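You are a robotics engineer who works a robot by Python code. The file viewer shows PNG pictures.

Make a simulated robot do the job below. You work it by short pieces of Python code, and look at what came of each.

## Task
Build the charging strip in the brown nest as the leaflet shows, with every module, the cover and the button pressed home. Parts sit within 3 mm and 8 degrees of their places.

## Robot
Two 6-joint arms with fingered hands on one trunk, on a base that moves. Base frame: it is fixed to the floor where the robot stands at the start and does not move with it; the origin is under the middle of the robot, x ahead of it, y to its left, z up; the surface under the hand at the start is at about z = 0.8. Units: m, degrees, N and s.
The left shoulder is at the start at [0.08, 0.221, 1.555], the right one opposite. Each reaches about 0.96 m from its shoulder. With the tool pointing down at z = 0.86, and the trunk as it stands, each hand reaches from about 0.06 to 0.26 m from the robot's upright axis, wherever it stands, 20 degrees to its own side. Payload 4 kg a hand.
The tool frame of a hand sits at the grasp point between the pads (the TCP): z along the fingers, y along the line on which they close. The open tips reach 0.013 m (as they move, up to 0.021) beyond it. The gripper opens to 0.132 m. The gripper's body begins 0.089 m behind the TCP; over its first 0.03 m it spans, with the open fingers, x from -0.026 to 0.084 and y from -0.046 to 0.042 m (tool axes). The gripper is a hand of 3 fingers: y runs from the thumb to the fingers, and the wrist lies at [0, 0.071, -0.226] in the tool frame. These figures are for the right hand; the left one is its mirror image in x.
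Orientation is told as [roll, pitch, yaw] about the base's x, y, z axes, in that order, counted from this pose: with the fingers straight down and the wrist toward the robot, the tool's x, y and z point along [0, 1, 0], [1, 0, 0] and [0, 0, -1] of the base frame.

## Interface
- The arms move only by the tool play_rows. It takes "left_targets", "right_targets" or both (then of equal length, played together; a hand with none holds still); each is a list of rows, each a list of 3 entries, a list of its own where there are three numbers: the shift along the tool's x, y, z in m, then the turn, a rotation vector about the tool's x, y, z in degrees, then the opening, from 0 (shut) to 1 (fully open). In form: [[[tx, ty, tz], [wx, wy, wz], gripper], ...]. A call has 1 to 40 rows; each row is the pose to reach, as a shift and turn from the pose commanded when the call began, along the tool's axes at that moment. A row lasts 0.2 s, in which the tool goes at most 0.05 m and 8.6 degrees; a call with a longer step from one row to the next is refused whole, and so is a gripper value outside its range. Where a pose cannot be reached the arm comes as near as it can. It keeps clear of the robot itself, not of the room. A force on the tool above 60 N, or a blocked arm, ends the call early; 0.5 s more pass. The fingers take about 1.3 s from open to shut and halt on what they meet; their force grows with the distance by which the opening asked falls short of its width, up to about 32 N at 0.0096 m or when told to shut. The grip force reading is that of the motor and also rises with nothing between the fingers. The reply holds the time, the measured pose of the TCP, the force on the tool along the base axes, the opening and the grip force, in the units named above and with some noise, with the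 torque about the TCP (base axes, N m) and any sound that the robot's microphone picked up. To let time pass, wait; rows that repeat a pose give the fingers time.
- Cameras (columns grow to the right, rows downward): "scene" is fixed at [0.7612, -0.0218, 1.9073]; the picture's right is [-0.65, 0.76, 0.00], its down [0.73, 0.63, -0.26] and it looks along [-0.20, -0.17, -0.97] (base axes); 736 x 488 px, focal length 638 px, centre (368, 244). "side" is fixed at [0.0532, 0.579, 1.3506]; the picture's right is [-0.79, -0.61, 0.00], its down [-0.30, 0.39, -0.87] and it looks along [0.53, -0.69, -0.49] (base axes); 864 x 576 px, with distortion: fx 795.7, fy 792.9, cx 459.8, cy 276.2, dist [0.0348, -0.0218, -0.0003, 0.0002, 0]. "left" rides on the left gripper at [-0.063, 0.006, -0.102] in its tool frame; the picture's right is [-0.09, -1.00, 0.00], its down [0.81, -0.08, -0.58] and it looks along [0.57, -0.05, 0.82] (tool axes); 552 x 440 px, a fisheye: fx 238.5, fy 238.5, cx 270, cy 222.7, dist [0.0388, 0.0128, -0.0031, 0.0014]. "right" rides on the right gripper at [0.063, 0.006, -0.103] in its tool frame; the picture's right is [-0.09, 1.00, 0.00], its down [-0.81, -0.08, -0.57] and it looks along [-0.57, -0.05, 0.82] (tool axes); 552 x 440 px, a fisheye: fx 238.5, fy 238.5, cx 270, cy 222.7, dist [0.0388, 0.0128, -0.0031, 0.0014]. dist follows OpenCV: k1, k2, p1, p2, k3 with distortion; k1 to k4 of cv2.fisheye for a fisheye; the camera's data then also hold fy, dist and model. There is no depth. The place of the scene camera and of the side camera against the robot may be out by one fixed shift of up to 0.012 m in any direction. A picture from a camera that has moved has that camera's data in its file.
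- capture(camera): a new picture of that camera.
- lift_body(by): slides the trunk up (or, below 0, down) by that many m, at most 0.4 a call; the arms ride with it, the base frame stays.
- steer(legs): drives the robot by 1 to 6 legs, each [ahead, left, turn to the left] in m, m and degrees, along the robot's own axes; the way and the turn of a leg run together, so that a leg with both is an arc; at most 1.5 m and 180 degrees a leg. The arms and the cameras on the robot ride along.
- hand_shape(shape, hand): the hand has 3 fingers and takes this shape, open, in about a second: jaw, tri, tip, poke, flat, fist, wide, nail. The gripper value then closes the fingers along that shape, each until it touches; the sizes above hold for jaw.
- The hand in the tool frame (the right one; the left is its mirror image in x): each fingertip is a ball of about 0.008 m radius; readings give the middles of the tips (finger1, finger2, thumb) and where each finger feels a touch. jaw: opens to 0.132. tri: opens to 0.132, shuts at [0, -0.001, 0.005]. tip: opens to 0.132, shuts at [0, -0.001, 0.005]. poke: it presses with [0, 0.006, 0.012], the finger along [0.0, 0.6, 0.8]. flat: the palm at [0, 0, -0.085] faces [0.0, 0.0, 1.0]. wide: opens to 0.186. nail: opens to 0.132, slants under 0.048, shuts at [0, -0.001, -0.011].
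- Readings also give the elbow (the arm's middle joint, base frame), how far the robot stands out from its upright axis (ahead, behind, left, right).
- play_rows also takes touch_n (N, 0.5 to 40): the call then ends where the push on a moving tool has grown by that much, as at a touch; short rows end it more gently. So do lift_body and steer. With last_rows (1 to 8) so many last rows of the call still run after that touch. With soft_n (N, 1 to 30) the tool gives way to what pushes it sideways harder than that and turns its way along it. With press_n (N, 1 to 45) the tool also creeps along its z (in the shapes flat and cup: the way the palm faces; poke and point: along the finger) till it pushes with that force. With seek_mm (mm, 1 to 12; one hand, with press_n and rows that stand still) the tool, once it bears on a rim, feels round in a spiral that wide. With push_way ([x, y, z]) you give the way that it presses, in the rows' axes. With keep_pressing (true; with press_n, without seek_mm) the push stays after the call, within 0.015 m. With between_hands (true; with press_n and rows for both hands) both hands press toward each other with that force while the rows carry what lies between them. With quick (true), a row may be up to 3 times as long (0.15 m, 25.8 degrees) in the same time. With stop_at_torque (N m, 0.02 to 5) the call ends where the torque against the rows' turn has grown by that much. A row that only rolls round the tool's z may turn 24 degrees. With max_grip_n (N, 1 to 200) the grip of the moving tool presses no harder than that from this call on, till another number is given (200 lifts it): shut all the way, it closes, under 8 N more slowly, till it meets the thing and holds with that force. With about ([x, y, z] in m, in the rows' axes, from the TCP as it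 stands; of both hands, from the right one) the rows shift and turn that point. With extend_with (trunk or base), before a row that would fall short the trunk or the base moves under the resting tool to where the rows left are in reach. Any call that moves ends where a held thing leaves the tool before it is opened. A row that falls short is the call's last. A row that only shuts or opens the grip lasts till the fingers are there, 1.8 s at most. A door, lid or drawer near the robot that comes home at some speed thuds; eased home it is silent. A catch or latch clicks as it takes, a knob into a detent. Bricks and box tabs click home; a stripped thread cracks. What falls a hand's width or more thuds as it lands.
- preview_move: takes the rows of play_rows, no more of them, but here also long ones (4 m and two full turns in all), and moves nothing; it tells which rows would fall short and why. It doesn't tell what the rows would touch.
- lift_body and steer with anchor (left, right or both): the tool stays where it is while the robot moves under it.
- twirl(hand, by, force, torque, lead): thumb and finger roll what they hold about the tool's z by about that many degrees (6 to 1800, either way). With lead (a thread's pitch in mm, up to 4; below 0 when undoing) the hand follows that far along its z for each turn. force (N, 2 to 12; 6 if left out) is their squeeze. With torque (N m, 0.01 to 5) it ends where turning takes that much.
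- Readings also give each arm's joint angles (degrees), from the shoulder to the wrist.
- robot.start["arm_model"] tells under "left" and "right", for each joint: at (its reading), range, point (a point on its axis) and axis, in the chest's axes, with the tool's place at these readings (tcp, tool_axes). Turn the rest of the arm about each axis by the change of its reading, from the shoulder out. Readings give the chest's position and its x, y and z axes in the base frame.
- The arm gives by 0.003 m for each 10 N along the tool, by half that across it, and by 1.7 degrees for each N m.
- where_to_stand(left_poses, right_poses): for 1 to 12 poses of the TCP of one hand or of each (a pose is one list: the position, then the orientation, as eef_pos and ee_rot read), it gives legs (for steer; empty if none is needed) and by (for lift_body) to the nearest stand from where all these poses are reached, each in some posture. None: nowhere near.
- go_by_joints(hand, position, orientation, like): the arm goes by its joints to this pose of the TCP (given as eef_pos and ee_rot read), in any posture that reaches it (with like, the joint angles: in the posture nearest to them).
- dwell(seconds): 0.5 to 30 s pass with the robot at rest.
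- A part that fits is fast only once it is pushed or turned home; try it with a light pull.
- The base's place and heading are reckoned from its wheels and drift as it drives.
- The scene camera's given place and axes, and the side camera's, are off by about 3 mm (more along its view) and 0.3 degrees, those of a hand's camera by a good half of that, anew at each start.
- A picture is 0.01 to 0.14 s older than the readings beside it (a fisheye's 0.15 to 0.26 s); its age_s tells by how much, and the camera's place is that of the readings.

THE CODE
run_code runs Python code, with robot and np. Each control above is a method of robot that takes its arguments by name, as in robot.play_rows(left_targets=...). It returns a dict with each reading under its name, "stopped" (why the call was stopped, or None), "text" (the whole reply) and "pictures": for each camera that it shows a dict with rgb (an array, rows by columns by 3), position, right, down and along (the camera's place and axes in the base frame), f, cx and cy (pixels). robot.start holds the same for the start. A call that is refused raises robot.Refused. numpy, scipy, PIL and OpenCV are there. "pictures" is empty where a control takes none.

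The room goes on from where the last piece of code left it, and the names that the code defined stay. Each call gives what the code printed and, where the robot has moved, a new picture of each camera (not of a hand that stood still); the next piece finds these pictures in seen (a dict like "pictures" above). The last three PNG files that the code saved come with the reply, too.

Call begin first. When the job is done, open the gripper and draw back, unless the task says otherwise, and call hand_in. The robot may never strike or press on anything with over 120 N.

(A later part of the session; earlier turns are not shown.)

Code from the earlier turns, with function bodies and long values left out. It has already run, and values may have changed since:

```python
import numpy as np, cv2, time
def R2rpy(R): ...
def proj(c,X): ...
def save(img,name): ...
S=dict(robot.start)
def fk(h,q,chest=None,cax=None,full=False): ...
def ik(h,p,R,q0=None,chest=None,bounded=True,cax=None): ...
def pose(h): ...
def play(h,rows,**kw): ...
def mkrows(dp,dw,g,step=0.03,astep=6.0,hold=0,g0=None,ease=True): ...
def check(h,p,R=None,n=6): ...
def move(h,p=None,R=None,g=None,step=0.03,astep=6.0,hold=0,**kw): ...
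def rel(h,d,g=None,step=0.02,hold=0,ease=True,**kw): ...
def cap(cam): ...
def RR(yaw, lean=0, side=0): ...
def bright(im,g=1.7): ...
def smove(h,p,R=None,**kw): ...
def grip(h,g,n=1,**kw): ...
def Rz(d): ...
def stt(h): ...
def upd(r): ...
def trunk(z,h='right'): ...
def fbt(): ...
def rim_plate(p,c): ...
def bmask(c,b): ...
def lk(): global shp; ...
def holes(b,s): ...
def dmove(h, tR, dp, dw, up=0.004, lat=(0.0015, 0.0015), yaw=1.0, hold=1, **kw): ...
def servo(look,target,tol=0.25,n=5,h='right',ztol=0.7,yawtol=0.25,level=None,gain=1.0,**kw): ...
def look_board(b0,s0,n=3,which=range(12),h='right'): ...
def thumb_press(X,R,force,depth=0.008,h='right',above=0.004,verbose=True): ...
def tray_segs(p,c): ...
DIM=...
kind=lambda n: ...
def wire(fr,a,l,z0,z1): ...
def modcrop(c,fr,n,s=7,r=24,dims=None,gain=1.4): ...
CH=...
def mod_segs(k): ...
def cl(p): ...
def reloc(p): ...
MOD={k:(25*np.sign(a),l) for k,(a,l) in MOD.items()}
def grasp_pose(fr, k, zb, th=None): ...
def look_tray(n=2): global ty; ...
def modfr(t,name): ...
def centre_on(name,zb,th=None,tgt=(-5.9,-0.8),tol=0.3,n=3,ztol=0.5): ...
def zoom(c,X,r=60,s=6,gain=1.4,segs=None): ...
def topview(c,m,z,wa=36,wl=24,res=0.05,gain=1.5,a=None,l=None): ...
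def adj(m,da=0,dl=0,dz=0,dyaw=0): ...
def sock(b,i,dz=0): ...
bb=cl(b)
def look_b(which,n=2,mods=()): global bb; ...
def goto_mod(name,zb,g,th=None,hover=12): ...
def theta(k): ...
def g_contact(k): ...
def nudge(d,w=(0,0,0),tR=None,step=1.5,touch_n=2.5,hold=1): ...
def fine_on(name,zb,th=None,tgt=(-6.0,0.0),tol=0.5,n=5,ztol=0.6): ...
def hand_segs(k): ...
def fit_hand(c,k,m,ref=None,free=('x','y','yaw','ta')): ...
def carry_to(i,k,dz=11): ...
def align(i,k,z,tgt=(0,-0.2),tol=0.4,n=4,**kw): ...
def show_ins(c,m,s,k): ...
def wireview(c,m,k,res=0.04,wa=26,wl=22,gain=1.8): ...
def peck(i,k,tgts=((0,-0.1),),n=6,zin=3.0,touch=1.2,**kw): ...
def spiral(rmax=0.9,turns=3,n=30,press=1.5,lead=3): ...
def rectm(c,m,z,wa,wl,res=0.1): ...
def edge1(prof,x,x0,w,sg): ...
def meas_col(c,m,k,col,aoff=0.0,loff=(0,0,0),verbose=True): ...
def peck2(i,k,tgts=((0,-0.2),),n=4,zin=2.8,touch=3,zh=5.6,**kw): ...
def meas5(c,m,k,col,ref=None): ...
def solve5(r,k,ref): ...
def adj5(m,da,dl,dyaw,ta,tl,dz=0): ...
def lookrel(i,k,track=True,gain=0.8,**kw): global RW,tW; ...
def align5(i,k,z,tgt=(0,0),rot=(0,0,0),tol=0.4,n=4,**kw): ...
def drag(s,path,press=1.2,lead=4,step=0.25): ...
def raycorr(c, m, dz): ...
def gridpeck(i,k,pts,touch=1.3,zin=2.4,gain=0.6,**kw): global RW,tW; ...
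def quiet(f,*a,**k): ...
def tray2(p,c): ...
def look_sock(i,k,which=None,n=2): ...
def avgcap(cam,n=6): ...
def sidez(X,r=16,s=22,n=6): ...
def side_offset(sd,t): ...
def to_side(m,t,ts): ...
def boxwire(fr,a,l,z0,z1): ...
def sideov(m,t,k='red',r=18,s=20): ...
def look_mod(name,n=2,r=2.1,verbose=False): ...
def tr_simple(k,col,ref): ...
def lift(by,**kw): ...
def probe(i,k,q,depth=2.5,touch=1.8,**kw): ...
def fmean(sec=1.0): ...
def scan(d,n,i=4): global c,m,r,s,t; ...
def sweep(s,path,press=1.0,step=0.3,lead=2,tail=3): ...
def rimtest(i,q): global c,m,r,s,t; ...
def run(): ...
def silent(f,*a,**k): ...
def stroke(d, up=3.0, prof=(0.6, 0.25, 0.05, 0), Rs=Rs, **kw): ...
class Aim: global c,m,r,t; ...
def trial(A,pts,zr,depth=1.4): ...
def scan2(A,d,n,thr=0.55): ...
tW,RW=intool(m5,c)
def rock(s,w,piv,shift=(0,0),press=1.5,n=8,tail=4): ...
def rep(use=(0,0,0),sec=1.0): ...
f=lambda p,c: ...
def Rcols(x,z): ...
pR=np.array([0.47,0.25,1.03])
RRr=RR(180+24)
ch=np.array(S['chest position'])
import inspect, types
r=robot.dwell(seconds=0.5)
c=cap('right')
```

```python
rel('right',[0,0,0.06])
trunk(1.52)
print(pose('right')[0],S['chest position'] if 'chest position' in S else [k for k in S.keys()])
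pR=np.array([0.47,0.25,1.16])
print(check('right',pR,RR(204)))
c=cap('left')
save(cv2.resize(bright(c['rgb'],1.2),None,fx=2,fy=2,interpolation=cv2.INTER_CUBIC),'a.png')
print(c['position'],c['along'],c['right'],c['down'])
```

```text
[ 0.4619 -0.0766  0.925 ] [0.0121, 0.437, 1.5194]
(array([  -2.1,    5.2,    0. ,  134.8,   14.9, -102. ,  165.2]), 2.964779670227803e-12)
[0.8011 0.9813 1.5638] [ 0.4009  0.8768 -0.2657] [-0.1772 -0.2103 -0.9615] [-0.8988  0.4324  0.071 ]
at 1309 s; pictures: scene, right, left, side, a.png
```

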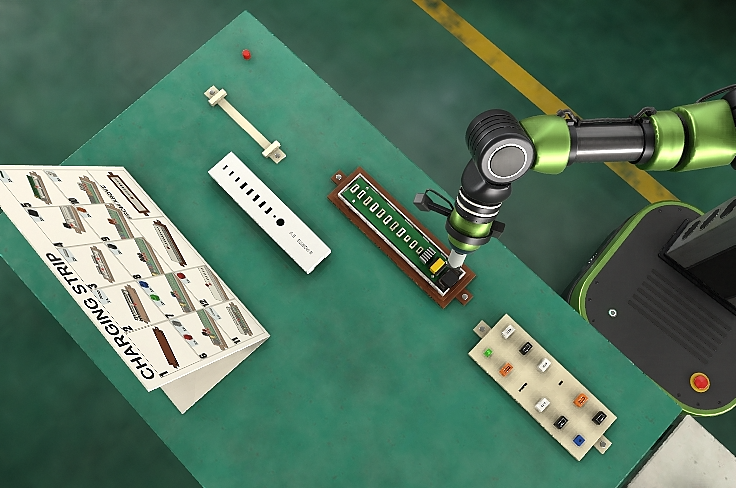

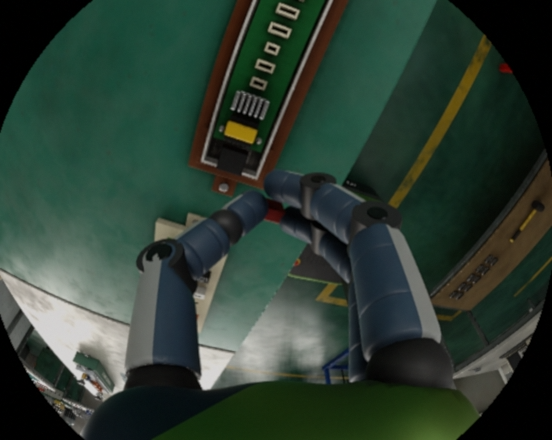

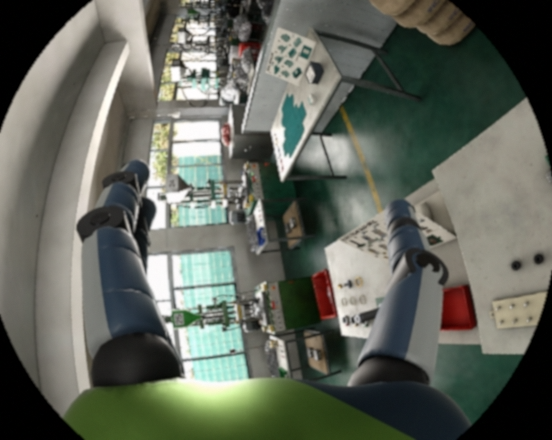

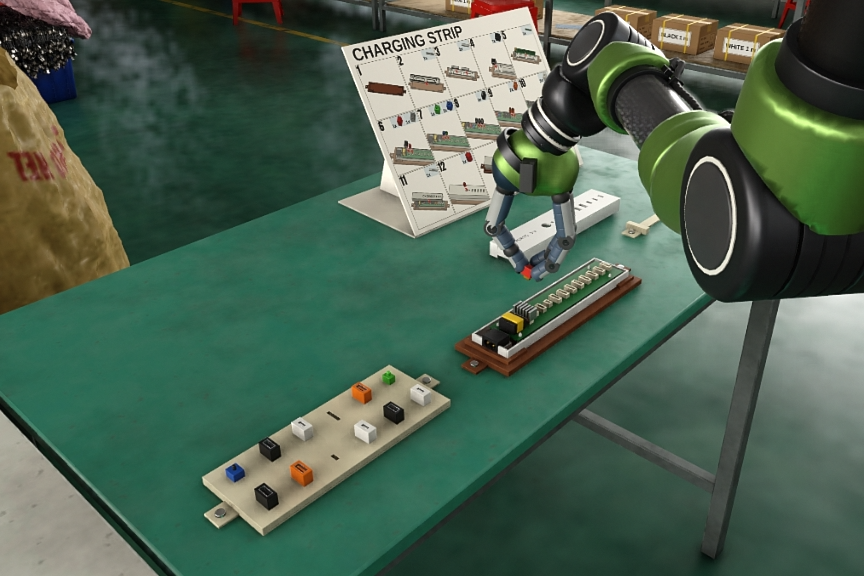

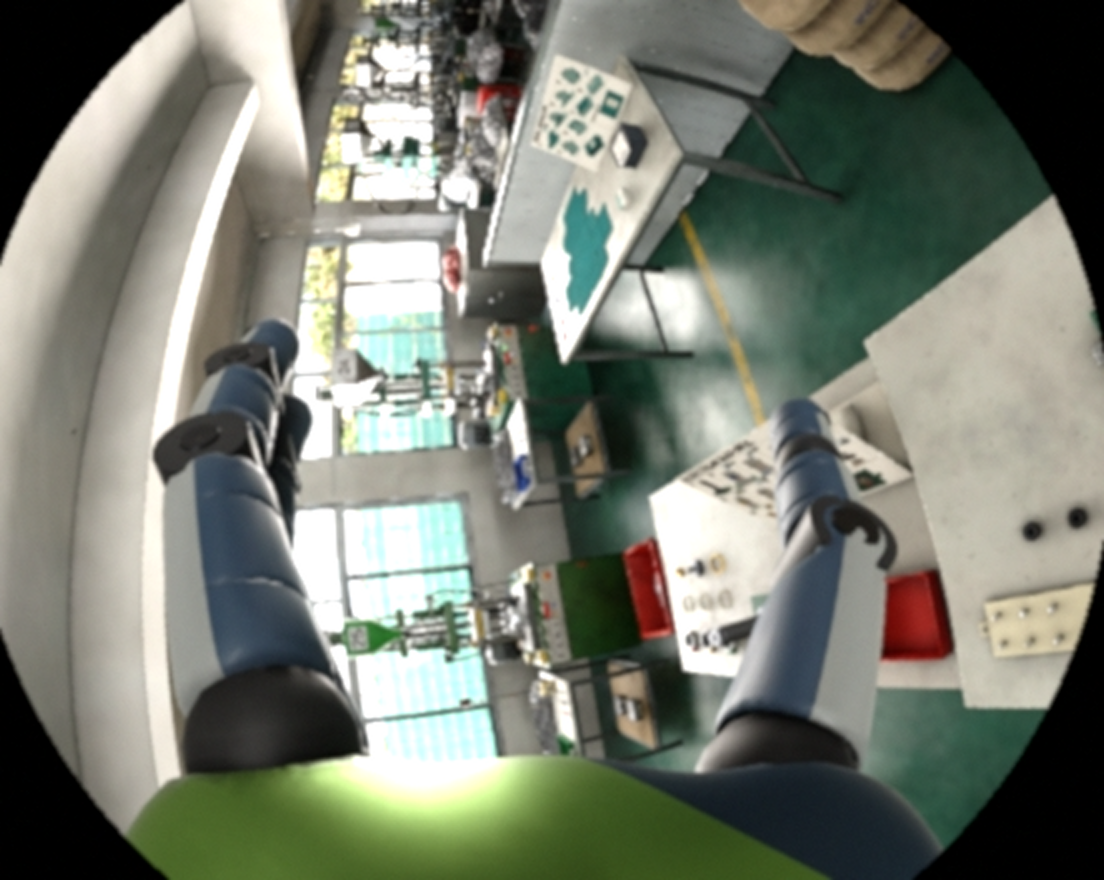

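```python
pR=np.array([0.47,0.22,1.14])
smove('right',[0.462,-0.0766,1.10])
smove('right',pR,RR(204))
stt('right')
pr,Rr=pose('right')
Xm=pr+Rr@tW
print('module',Xm)
def leftview(Xm,ang,dist=0.075,el=0):
    z=Rz(ang)@np.array([0,-1,0.]); RL=Rcols([0,0,-1],z)
    # camera at tool (-0.063,0.006,-0.102); place module along horizontal from the camera
    cam=Xm-dist*z+np.array([0,0,el])
    pL=cam-RL@np.array([-0.063,0.006,-0.102])
    return pL,RL
for ang in (-15,0,15):
    pL,RL=leftview(Xm,ang)
    print(ang,pL,R2rpy(RL),ik('left',pL,RL,q0=np.array([-25,15,0,65,88,-95,-10.])))
print(Rr@RW)
```

```text
right p [0.4684 0.2195 1.1398] r [0.1, 0.2, -156.1] F [-0.5, -0.8, -0.1] M [0.01, -0.01, 0.0] op 0.0027 gf 4.3 
   tips [[0.0123, 0.0046, 0.004], [-0.0123, 0.0091, 0.0057], [-0.0001, -0.0111, 0.0044]] touch [None, [-0.0093, 0.0051, 0.0052], [-0.0011, -0.0072, 0.0038]] cz 1.5202 {}
module [0.4681 0.226  1.1259]
-15 [0.4553 0.2015 1.0629] [-90.   0. -15.] (array([ -26.5,   40.6,    0. ,   20.6,   76. , -113.8,  -31.7]), 5.05074756556346e-12)
0 [0.4621 0.199  1.0629] [-90.   0.   0.] (array([ -26.7,   22.7,    0. ,   52. ,   86.7, -101.8,  -15.5]), 2.911730951086509e-13)
15 [0.4692 0.1983 1.0629] [-90.   0.  15.] (array([-28.8,  12.6,   0. ,  66.8,  90.9, -85.2, -10.6]), 2.3532862380592656e-12)
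[[ 0.9951  0.0262 -0.0952]
 [-0.0267  0.9996 -0.0037]
 [ 0.0951  0.0062  0.9954]]
at 1315 s; pictures: scene, right, side
```

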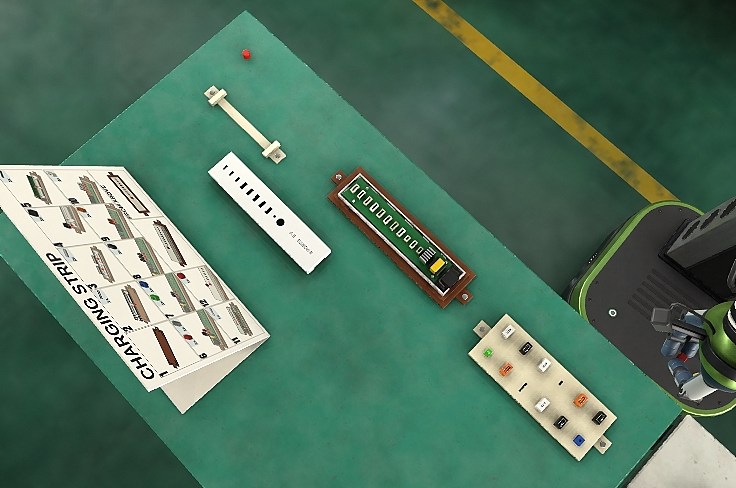

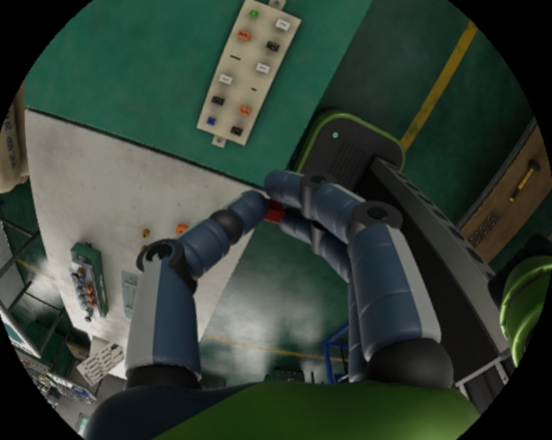

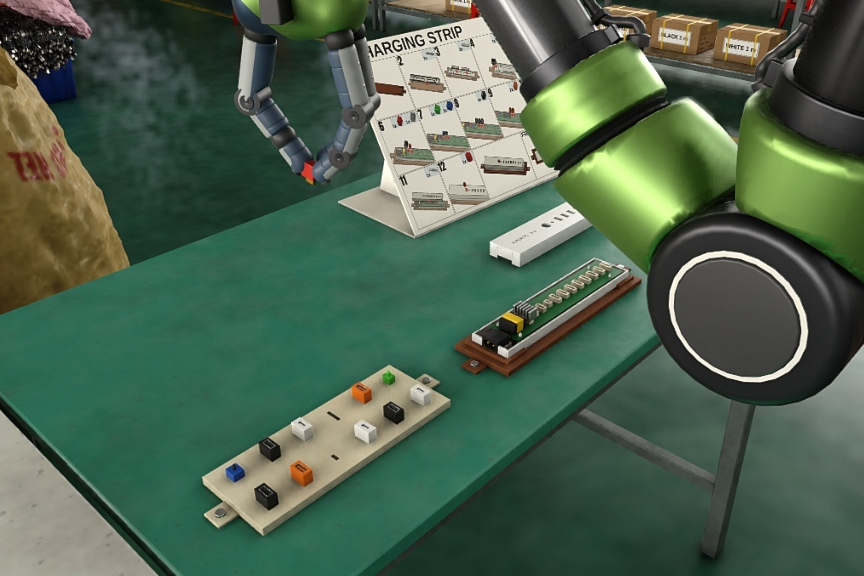

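```python
pL,RL=leftview(Xm,0)
p1=pL+np.array([0.03,0.20,0.12])
q1,e=ik('left',p1,RL,q0=np.array([-25,15,0,65,88,-95,-10.])); print(q1,e)
q0=np.array(S['left_joint angles'])
for t in np.linspace(0,1,7):
    q=q0+(q1-q0)*t
    out=fk('left',q); print(np.round(out[0],3))
```

```text
[  -3.7    8.2    0.    92.2   96.6 -115.    12.7] 31.082901493630793
[0.85  1.083 1.536]
[0.887 0.941 1.416]
[0.878 0.789 1.318]
[0.823 0.645 1.245]
[0.732 0.524 1.199]
[0.617 0.436 1.18 ]
[0.491 0.387 1.184]
at 1315 s; pictures: none, as the robot has not moved
```

```python
for ang in (0,15,25,35):
    pL,RL=leftview(Xm,ang)
    for d in ((0,0.12,0),(0,0.12,0.04),(-0.03,0.15,0.04),(0,0.15,-0.0)):
        q1,e=ik('left',pL+np.array(d),RL,q0=np.array([-25,15,0,65,88,-95,-10.])); print(ang,d,q1,round(e,2))
```

```text
0 (0, 0.12, 0) [ -13.3   14.     0.    64.9   84.7 -115.   -12.2] 0.47
0 (0, 0.12, 0.04) [ -13.3   12.     0.    74.5   88.3 -115.    -3.8] 1.79
0 (-0.03, 0.15, 0.04) [ -10.7    4.4    0.    84.2   89.2 -115.    -1.6] 10.38
0 (0, 0.15, -0.0) [  -9.9   10.4    0.    70.    84.9 -115.   -10.9] 11.48
15 (0, 0.12, 0) [ -13.8    4.8    0.    76.9   88.5 -100.1   -8.4] 0.0
15 (0, 0.12, 0.04) [ -13.8    3.6    0.    85.1   89.7 -100.2   -1.3] 0.0
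15 (-0.03, 0.15, 0.04) [ -10.4   -2.1    0.    91.5   89.8 -103.5   -0.6] 0.0
15 (0, 0.15, -0.0) [  -9.6    3.7    0.    78.1   87.9 -104.2   -8.3] 0.0
25 (0, 0.12, 0) [-15.4  -0.7   0.   83.2  90.1 -88.5  -7.4] 0.0
25 (0, 0.12, 0.04) [-15.4  -1.8   0.   91.2  90.  -88.5  -0.6] 0.0
25 (-0.03, 0.15, 0.04) [-11.9  -7.4   0.   97.   89.9 -92.   -0.4] 0.0
25 (0, 0.15, -0.0) [-10.8  -1.9   0.   84.5  89.6 -93.1  -7.3] 0.0
35 (0, 0.12, 0) [-18.4  -5.6   0.   88.3  91.8 -75.7  -7.4] 0.0
35 (0, 0.12, 0.04) [-18.4  -6.7   0.   96.2  90.1 -75.6  -0.4] 0.0
35 (-0.03, 0.15, 0.04) [-14.9 -12.4   0.  101.5  90.1 -79.1  -0.8] 0.0
35 (0, 0.15, -0.0) [-13.4  -6.9   0.   89.7  91.1 -80.6  -7.3] 0.0
at 1315 s; pictures: none, as the robot has not moved
```

```python
pL,RL=leftview(Xm,15)
p1=pL+np.array([-0.03,0.15,0.04])
q1,e=ik('left',p1,RL,q0=np.array([-25,15,0,65,88,-95,-10.]))
r=robot.go_by_joints(hand='left',position=list(map(float,p1)),orientation=list(map(float,R2rpy(RL))),like=list(map(float,q1))); upd(r)
print(r['stopped']); stt('left'); print(S['left_joint angles'])
c=cap('left')
save(cv2.resize(bright(c['rgb'],1.2),None,fx=2,fy=2,interpolation=cv2.INTER_CUBIC),'a.png')
```

```text
None
left p [0.4392 0.3472 1.1023] r [-90.0, -0.1, 14.9] F [0.3, 0.1, 0.1] M [0.0, 0.01, 0.02] op 0.1322 gf 0.0 
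   tips [[-0.0128, 0.0738, 0.0052], [0.0117, 0.0736, 0.005], [0.0003, -0.0756, 0.0034]] touch None cz 1.5199 {}
[-10.4, -2.5, 0.0, 92.2, 89.9, -103.5, -0.5]
at 1319 s; pictures: scene, left, side, a.png
```

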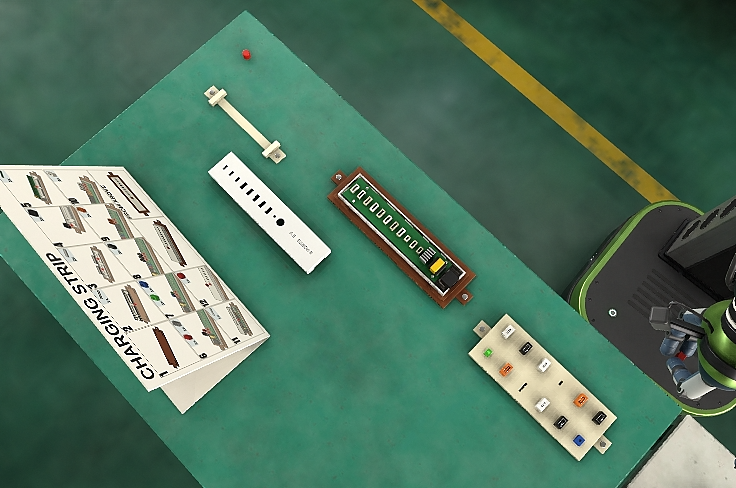

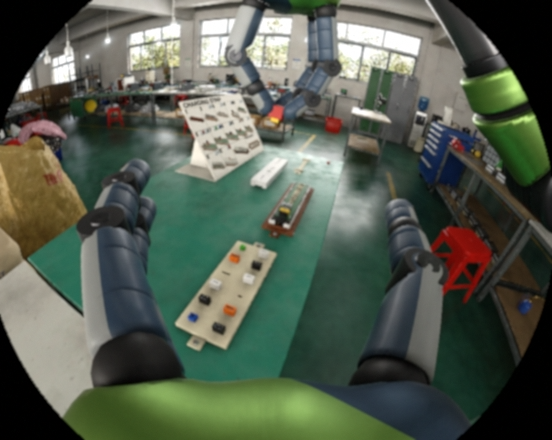

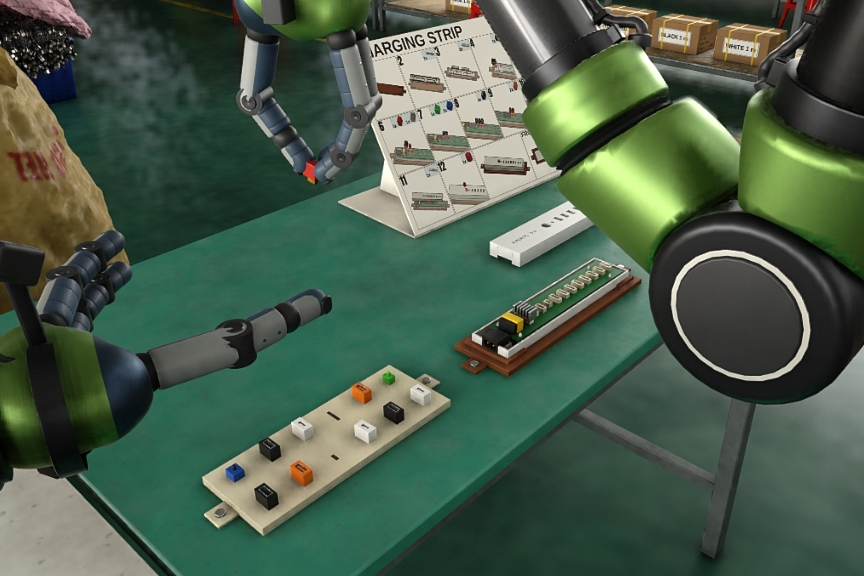

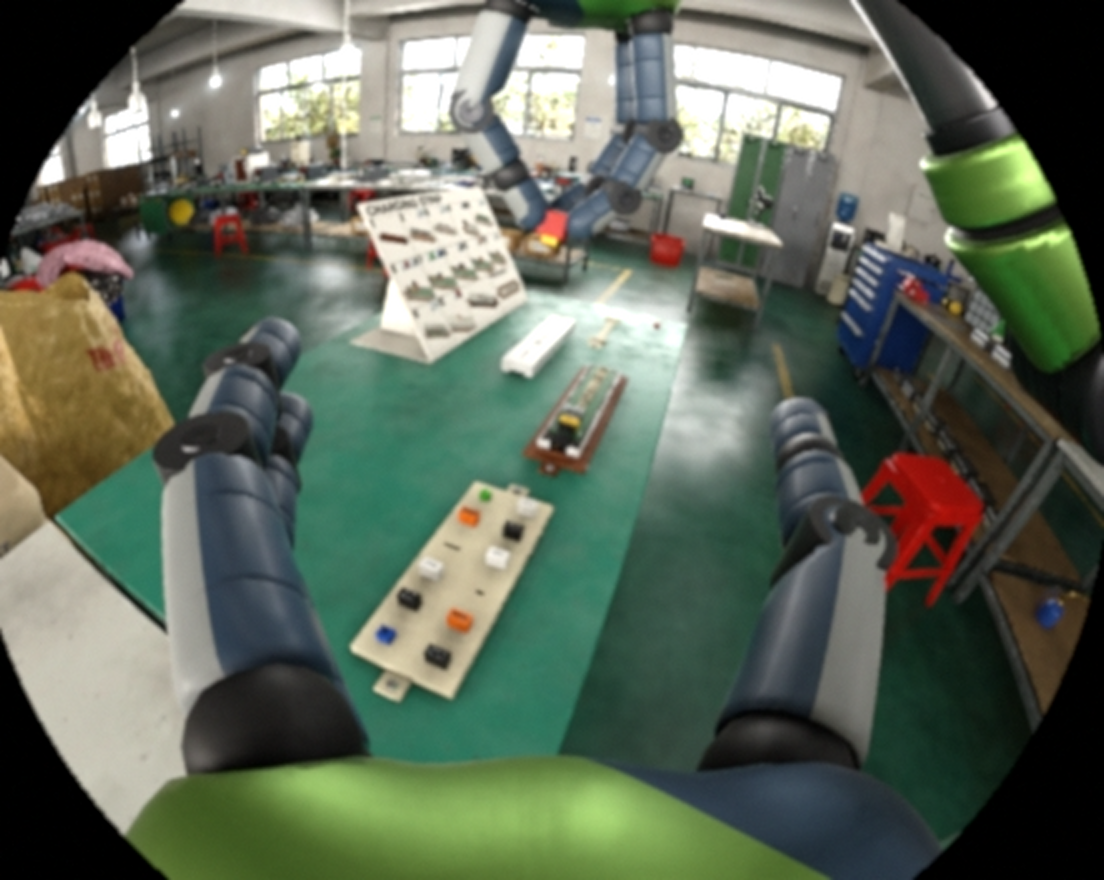

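```python
pL,RL=leftview(Xm,5,dist=0.075)
smove('left',pL,RL,step=0.02,hold=2)
stt('left')
def lavg(n=4):
    cs=[cap('left') for _ in range(n)]
    c=dict(cs[-1]); c['rgb']=np.mean([x['rgb'].astype(float) for x in cs],0).astype(np.uint8)
    for k in ('position',): c[k]=np.mean([x[k] for x in cs],0)
    return c
robot.dwell(seconds=0.5)
cL=lavg()
def vplane(c,X,ex,ez,w=50,h=40,res=0.05,gain=1.3):
    nx=int(w/res); ny=int(h/res)
    u=(np.arange(nx)-nx/2+.5)*res/1000; v=(np.arange(ny)-ny/2+.5)*res/1000
    P=X[None,None]+u[None,:,None]*np.array(ex)[None,None]-v[:,None,None]*np.array(ez)[None,None]
    uv=proj(c,P.reshape(-1,3)).reshape(ny,nx,2).astype(np.float32)
    im=cv2.remap(c['rgb'],uv[...,0],uv[...,1],cv2.INTER_CUBIC)
    return np.clip(im.astype(float)*gain,0,255).astype(np.uint8)
im=vplane(cL,Xm,[-1,0,0],[0,0,1],w=60,h=45)
for k in range(0,im.shape[1],100): im[:12,k]=255
for k in range(50,im.shape[0],100): im[k,:12]=255
save(im,'a.png')
```

```text
left p [0.4641 0.201  1.0625] r [-90.3, 0.1, 5.4] F [0.02, -0.31, -0.11] M [-0.01, 0.03, -0.03] op 0.1322 gf 0.1 
   tips [[-0.0128, 0.0738, 0.0052], [0.0117, 0.0736, 0.005], [0.0003, -0.0756, 0.0034]] touch None cz 1.5195 {}
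at 1323 s; pictures: scene, left, side, a.png
```

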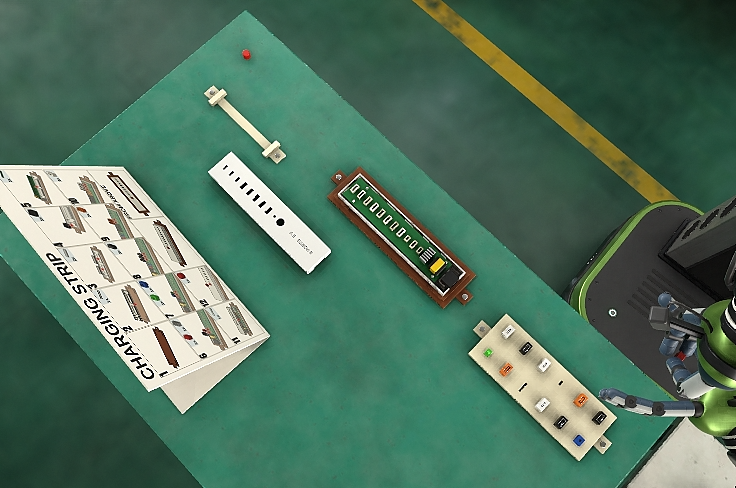

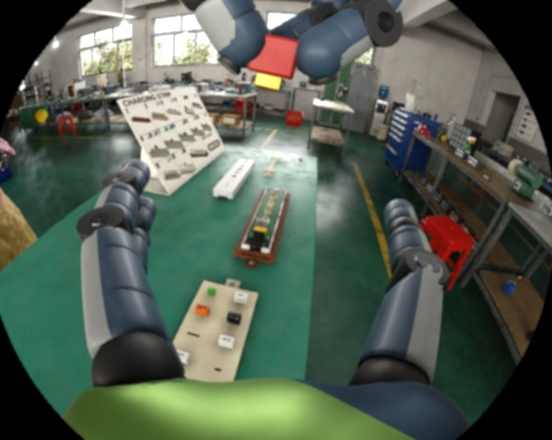

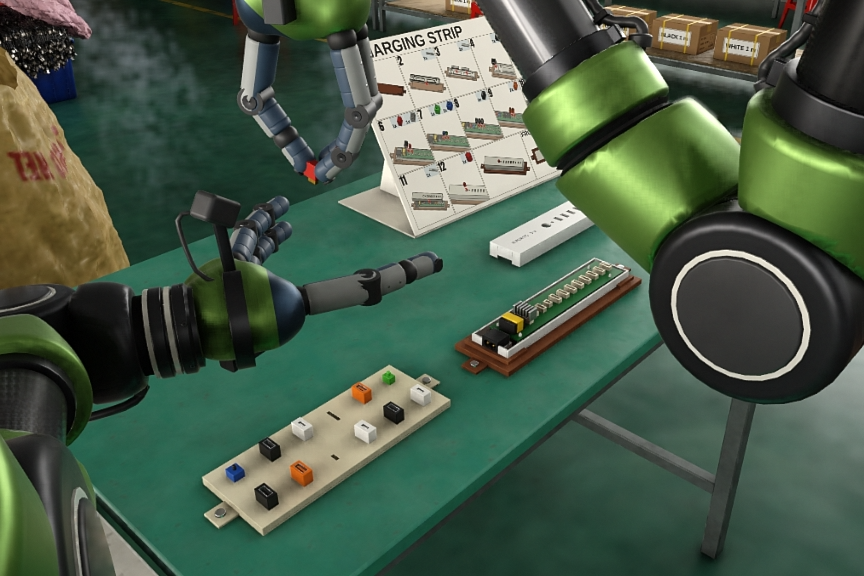

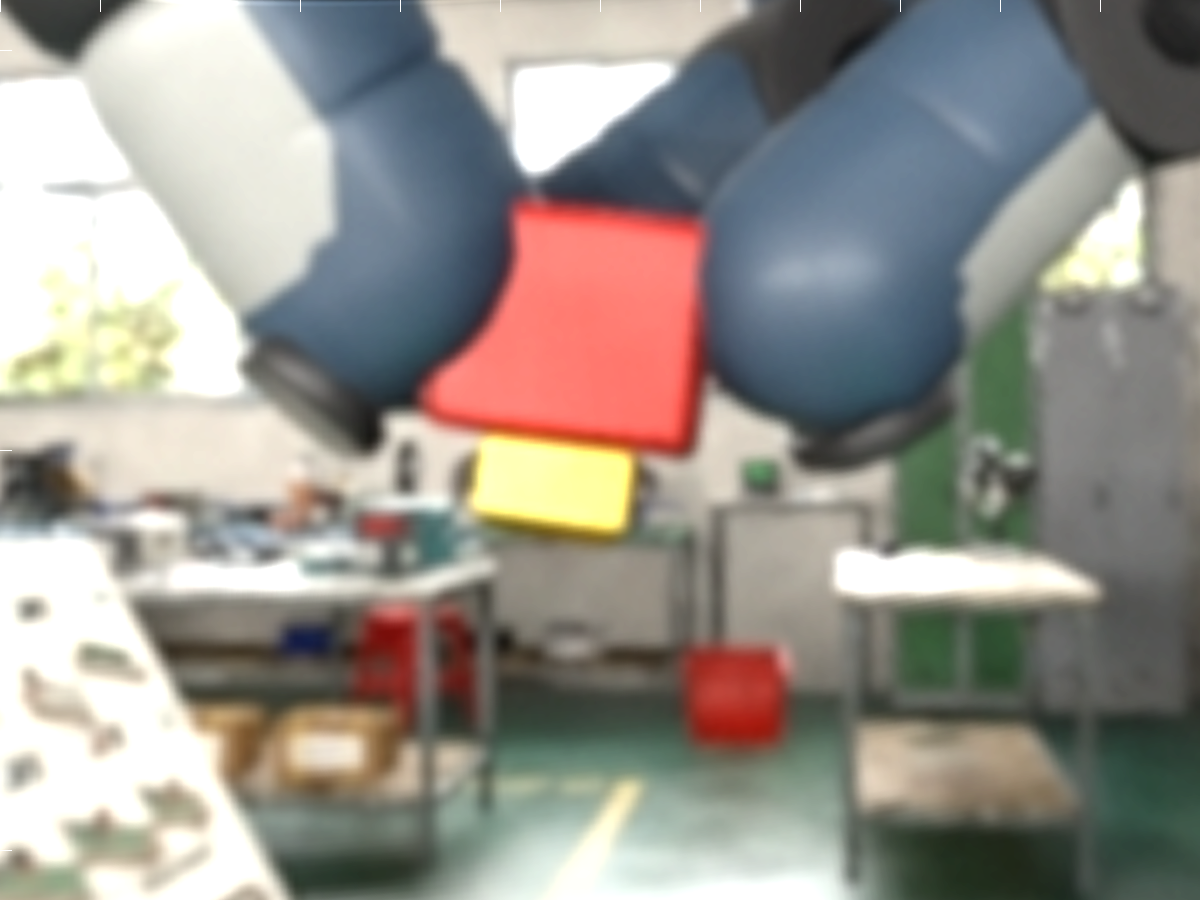

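```python
views=[]
ims=[]
pL,RL=leftview(Xm,5,dist=0.065,el=-0.012)
smove('left',pL,RL,step=0.02,hold=2)
for yw in (204,180,150,120):
    R=RR(yw); smove('right',Xm-R@tW,R,hold=2)
    robot.dwell(seconds=0.5)
    cL=lavg(3); views.append((cL,pose('right')))
    ims.append(vplane(cL,Xm,Rz(5)@np.array([-1,0,0.]),[0,0,1],w=37,h=30,gain=1.1))
save(np.vstack([np.hstack(ims[:2]),np.hstack(ims[2:])]),'a.png')
stt('right')
```

```text
Traceback (most recent call last):
  File "code159", line 7, in <module>
    R=RR(yw); smove('right',Xm-R@tW,R,hold=2)
              ~~~~~^^^^^^^^^^^^^^^^^^^^^^^^^^
  File "code16", line 18, in smove
    if 'every row is in reach' not in t: raise RuntimeError('unreachable %s %s %s'%(q,e,t))
                                         ^^^^^^^^^^^^^^^^^^^^^^^^^^^^^^^^^^^^^^^^^^^^^^^^^^
RuntimeError: unreachable [  0.1   0.8   0.  135.3   4.5 -95.7 172. ] 27.67607850225667 right hand would fall short: row 5, 6, 7 (row 5: joint 6 at its end (1 is at the shoulder); short by 0.002 m and 5.0 degrees; no clear posture reaches the last pose from here; it does with the base 0.071 m ahead and 0.071 to the left; it does with the tool turned by [-11.0, -11.0, 0.0] degrees about the base axes; with extend_with the robot looks for a place from which the rows are in reach)
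right fingertips at the last pose, as now bent (base frame): [[0.462, 0.209, 1.137], [0.456, 0.233, 1.135], [0.477, 0.221, 1.137]]
at 1325 s; pictures: scene, right, left, side
```

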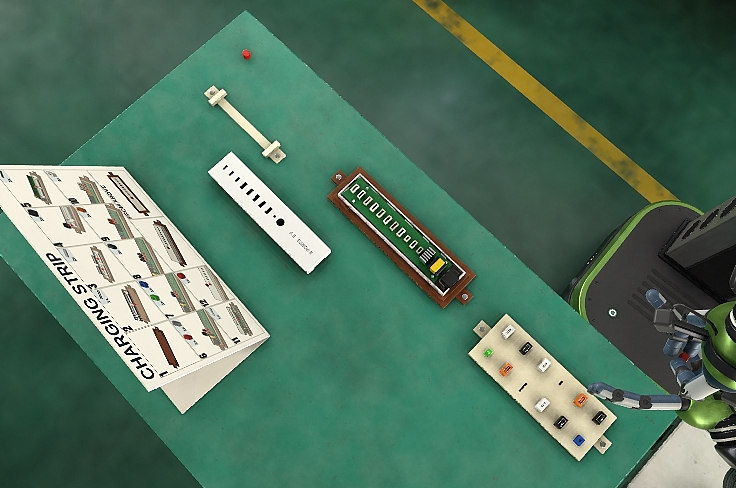

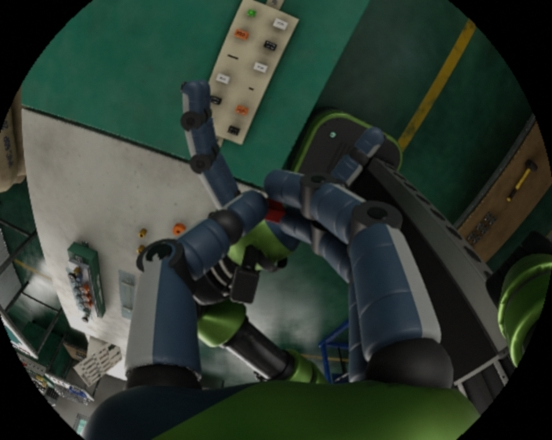

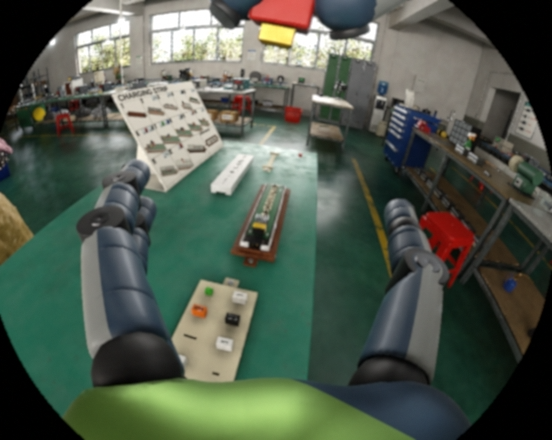

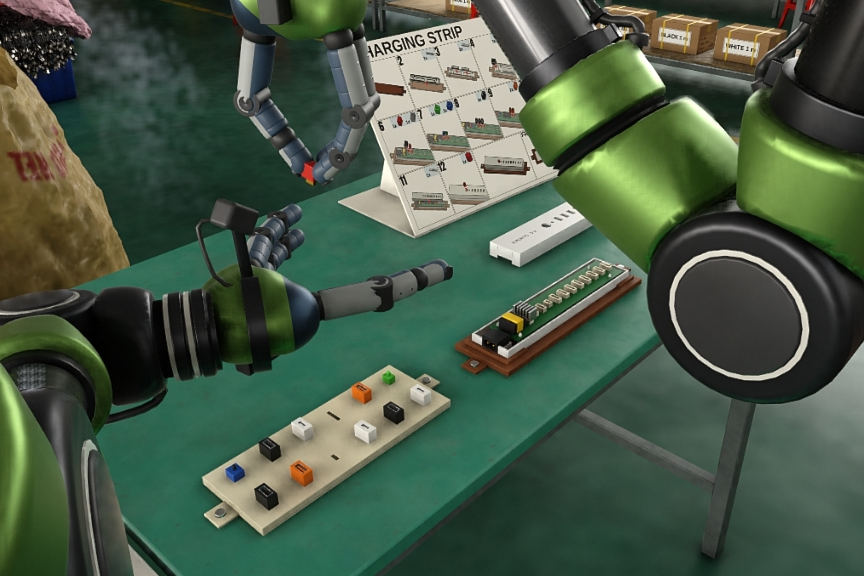

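```python
pL,RL=leftview(Xm,5,dist=0.07,el=0.0)
smove('left',pL,RL,step=0.02,hold=2)
for yw in (234,264,294):
    R=RR(yw); smove('right',Xm-R@tW,R,hold=2)
    robot.dwell(seconds=0.5)
    cL=lavg(3); views.append((cL,pose('right')))
    ims.append(vplane(cL,Xm,Rz(5)@np.array([-1,0,0.]),[0,0,1],w=37,h=30,gain=1.1))
save(np.vstack([np.hstack(ims[:2]),np.hstack(ims[2:])]),'a.png')
stt('right')
```

```text
Traceback (most recent call last):
  File "code160", line 5, in <module>
    R=RR(yw); smove('right',Xm-R@tW,R,hold=2)
              ~~~~~^^^^^^^^^^^^^^^^^^^^^^^^^^
  File "code16", line 18, in smove
    if 'every row is in reach' not in t: raise RuntimeError('unreachable %s %s %s'%(q,e,t))
                                         ^^^^^^^^^^^^^^^^^^^^^^^^^^^^^^^^^^^^^^^^^^^^^^^^^^
RuntimeError: unreachable [   8.5    6.7    0.   125.3   48.4 -115.   117.6] 26.940786871683514 right hand would fall short: row 4, 5, 6, 7 (row 4: joint 5 at its end (1 is at the shoulder); short by 0.002 m and 3.0 degrees; no clear posture reaches the last pose from here; it does with the base -0.071 m ahead and -0.071 to the left; it does with the tool turned by [9.0, -12.0, 0.0] degrees about the base axes; with extend_with the robot looks for a place from which the rows are in reach)
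right fingertips at the last pose, as now bent (base frame): [[0.486, 0.219, 1.136], [0.461, 0.215, 1.133], [0.475, 0.235, 1.135]]
at 1329 s; pictures: scene, right, left, side
```

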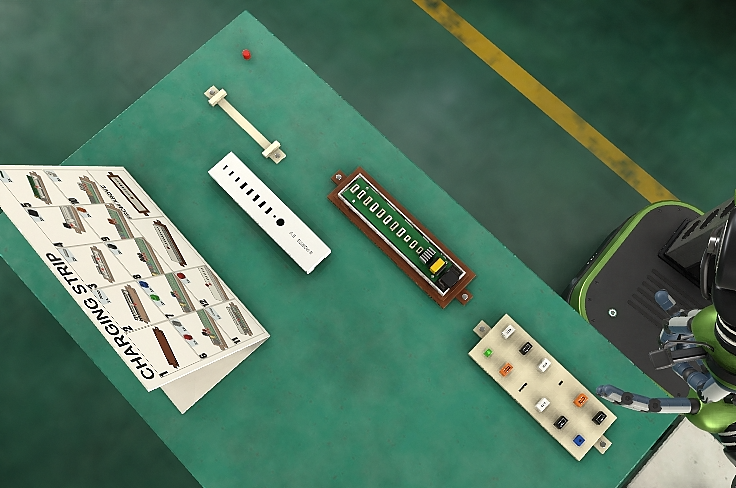

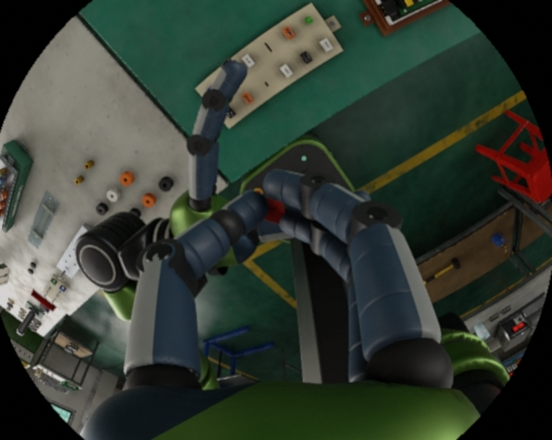

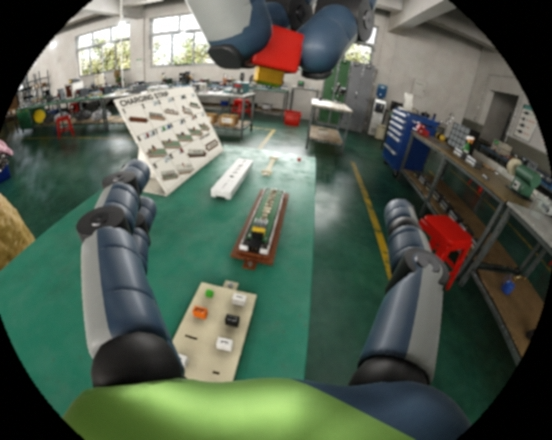

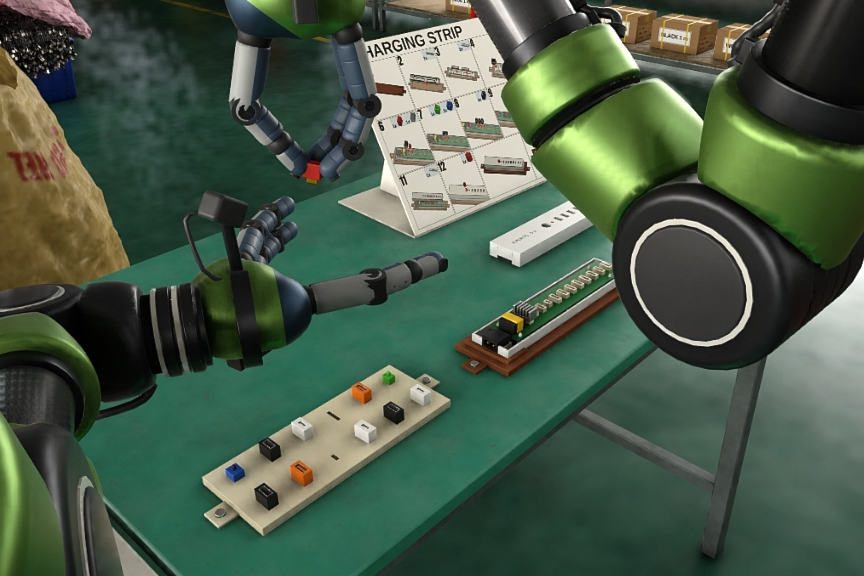

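```python
# view with right yaw 234 and left at -12 deg, then right yaw 204 and left at +35
pL,RL=leftview(Xm,-12,dist=0.07,el=0.0)
smove('left',pL,RL,step=0.02,hold=2); robot.dwell(seconds=0.5)
cL=lavg(3); views.append((cL,pose('right'))); ims.append(vplane(cL,Xm,Rz(-12)@np.array([-1,0,0.]),[0,0,1],w=37,h=30,gain=1.1))
R=RR(204); smove('right',Xm-R@tW,R,hold=2)
pL,RL=leftview(Xm,38,dist=0.07,el=0.0)
smove('left',pL,RL,step=0.02,hold=2); robot.dwell(seconds=0.5)
cL=lavg(3); views.append((cL,pose('right'))); ims.append(vplane(cL,Xm,Rz(38)@np.array([-1,0,0.]),[0,0,1],w=37,h=30,gain=1.1))
save(np.vstack([np.hstack(ims[:2]),np.hstack(ims[2:4])]),'a.png')
stt('right')
```

```text
right p [0.4697 0.2191 1.1403] r [0.4, 0.1, -155.9] F [-0.1, 0.1, 0.1] M [0.02, -0.01, 0.02] op 0.0027 gf 3.9 
   tips [[0.0123, 0.0046, 0.004], [-0.0123, 0.0091, 0.0057], [-0.0001, -0.0111, 0.0044]] touch None cz 1.5192 {}
at 1337 s; pictures: scene, right, left, side, a.png
```

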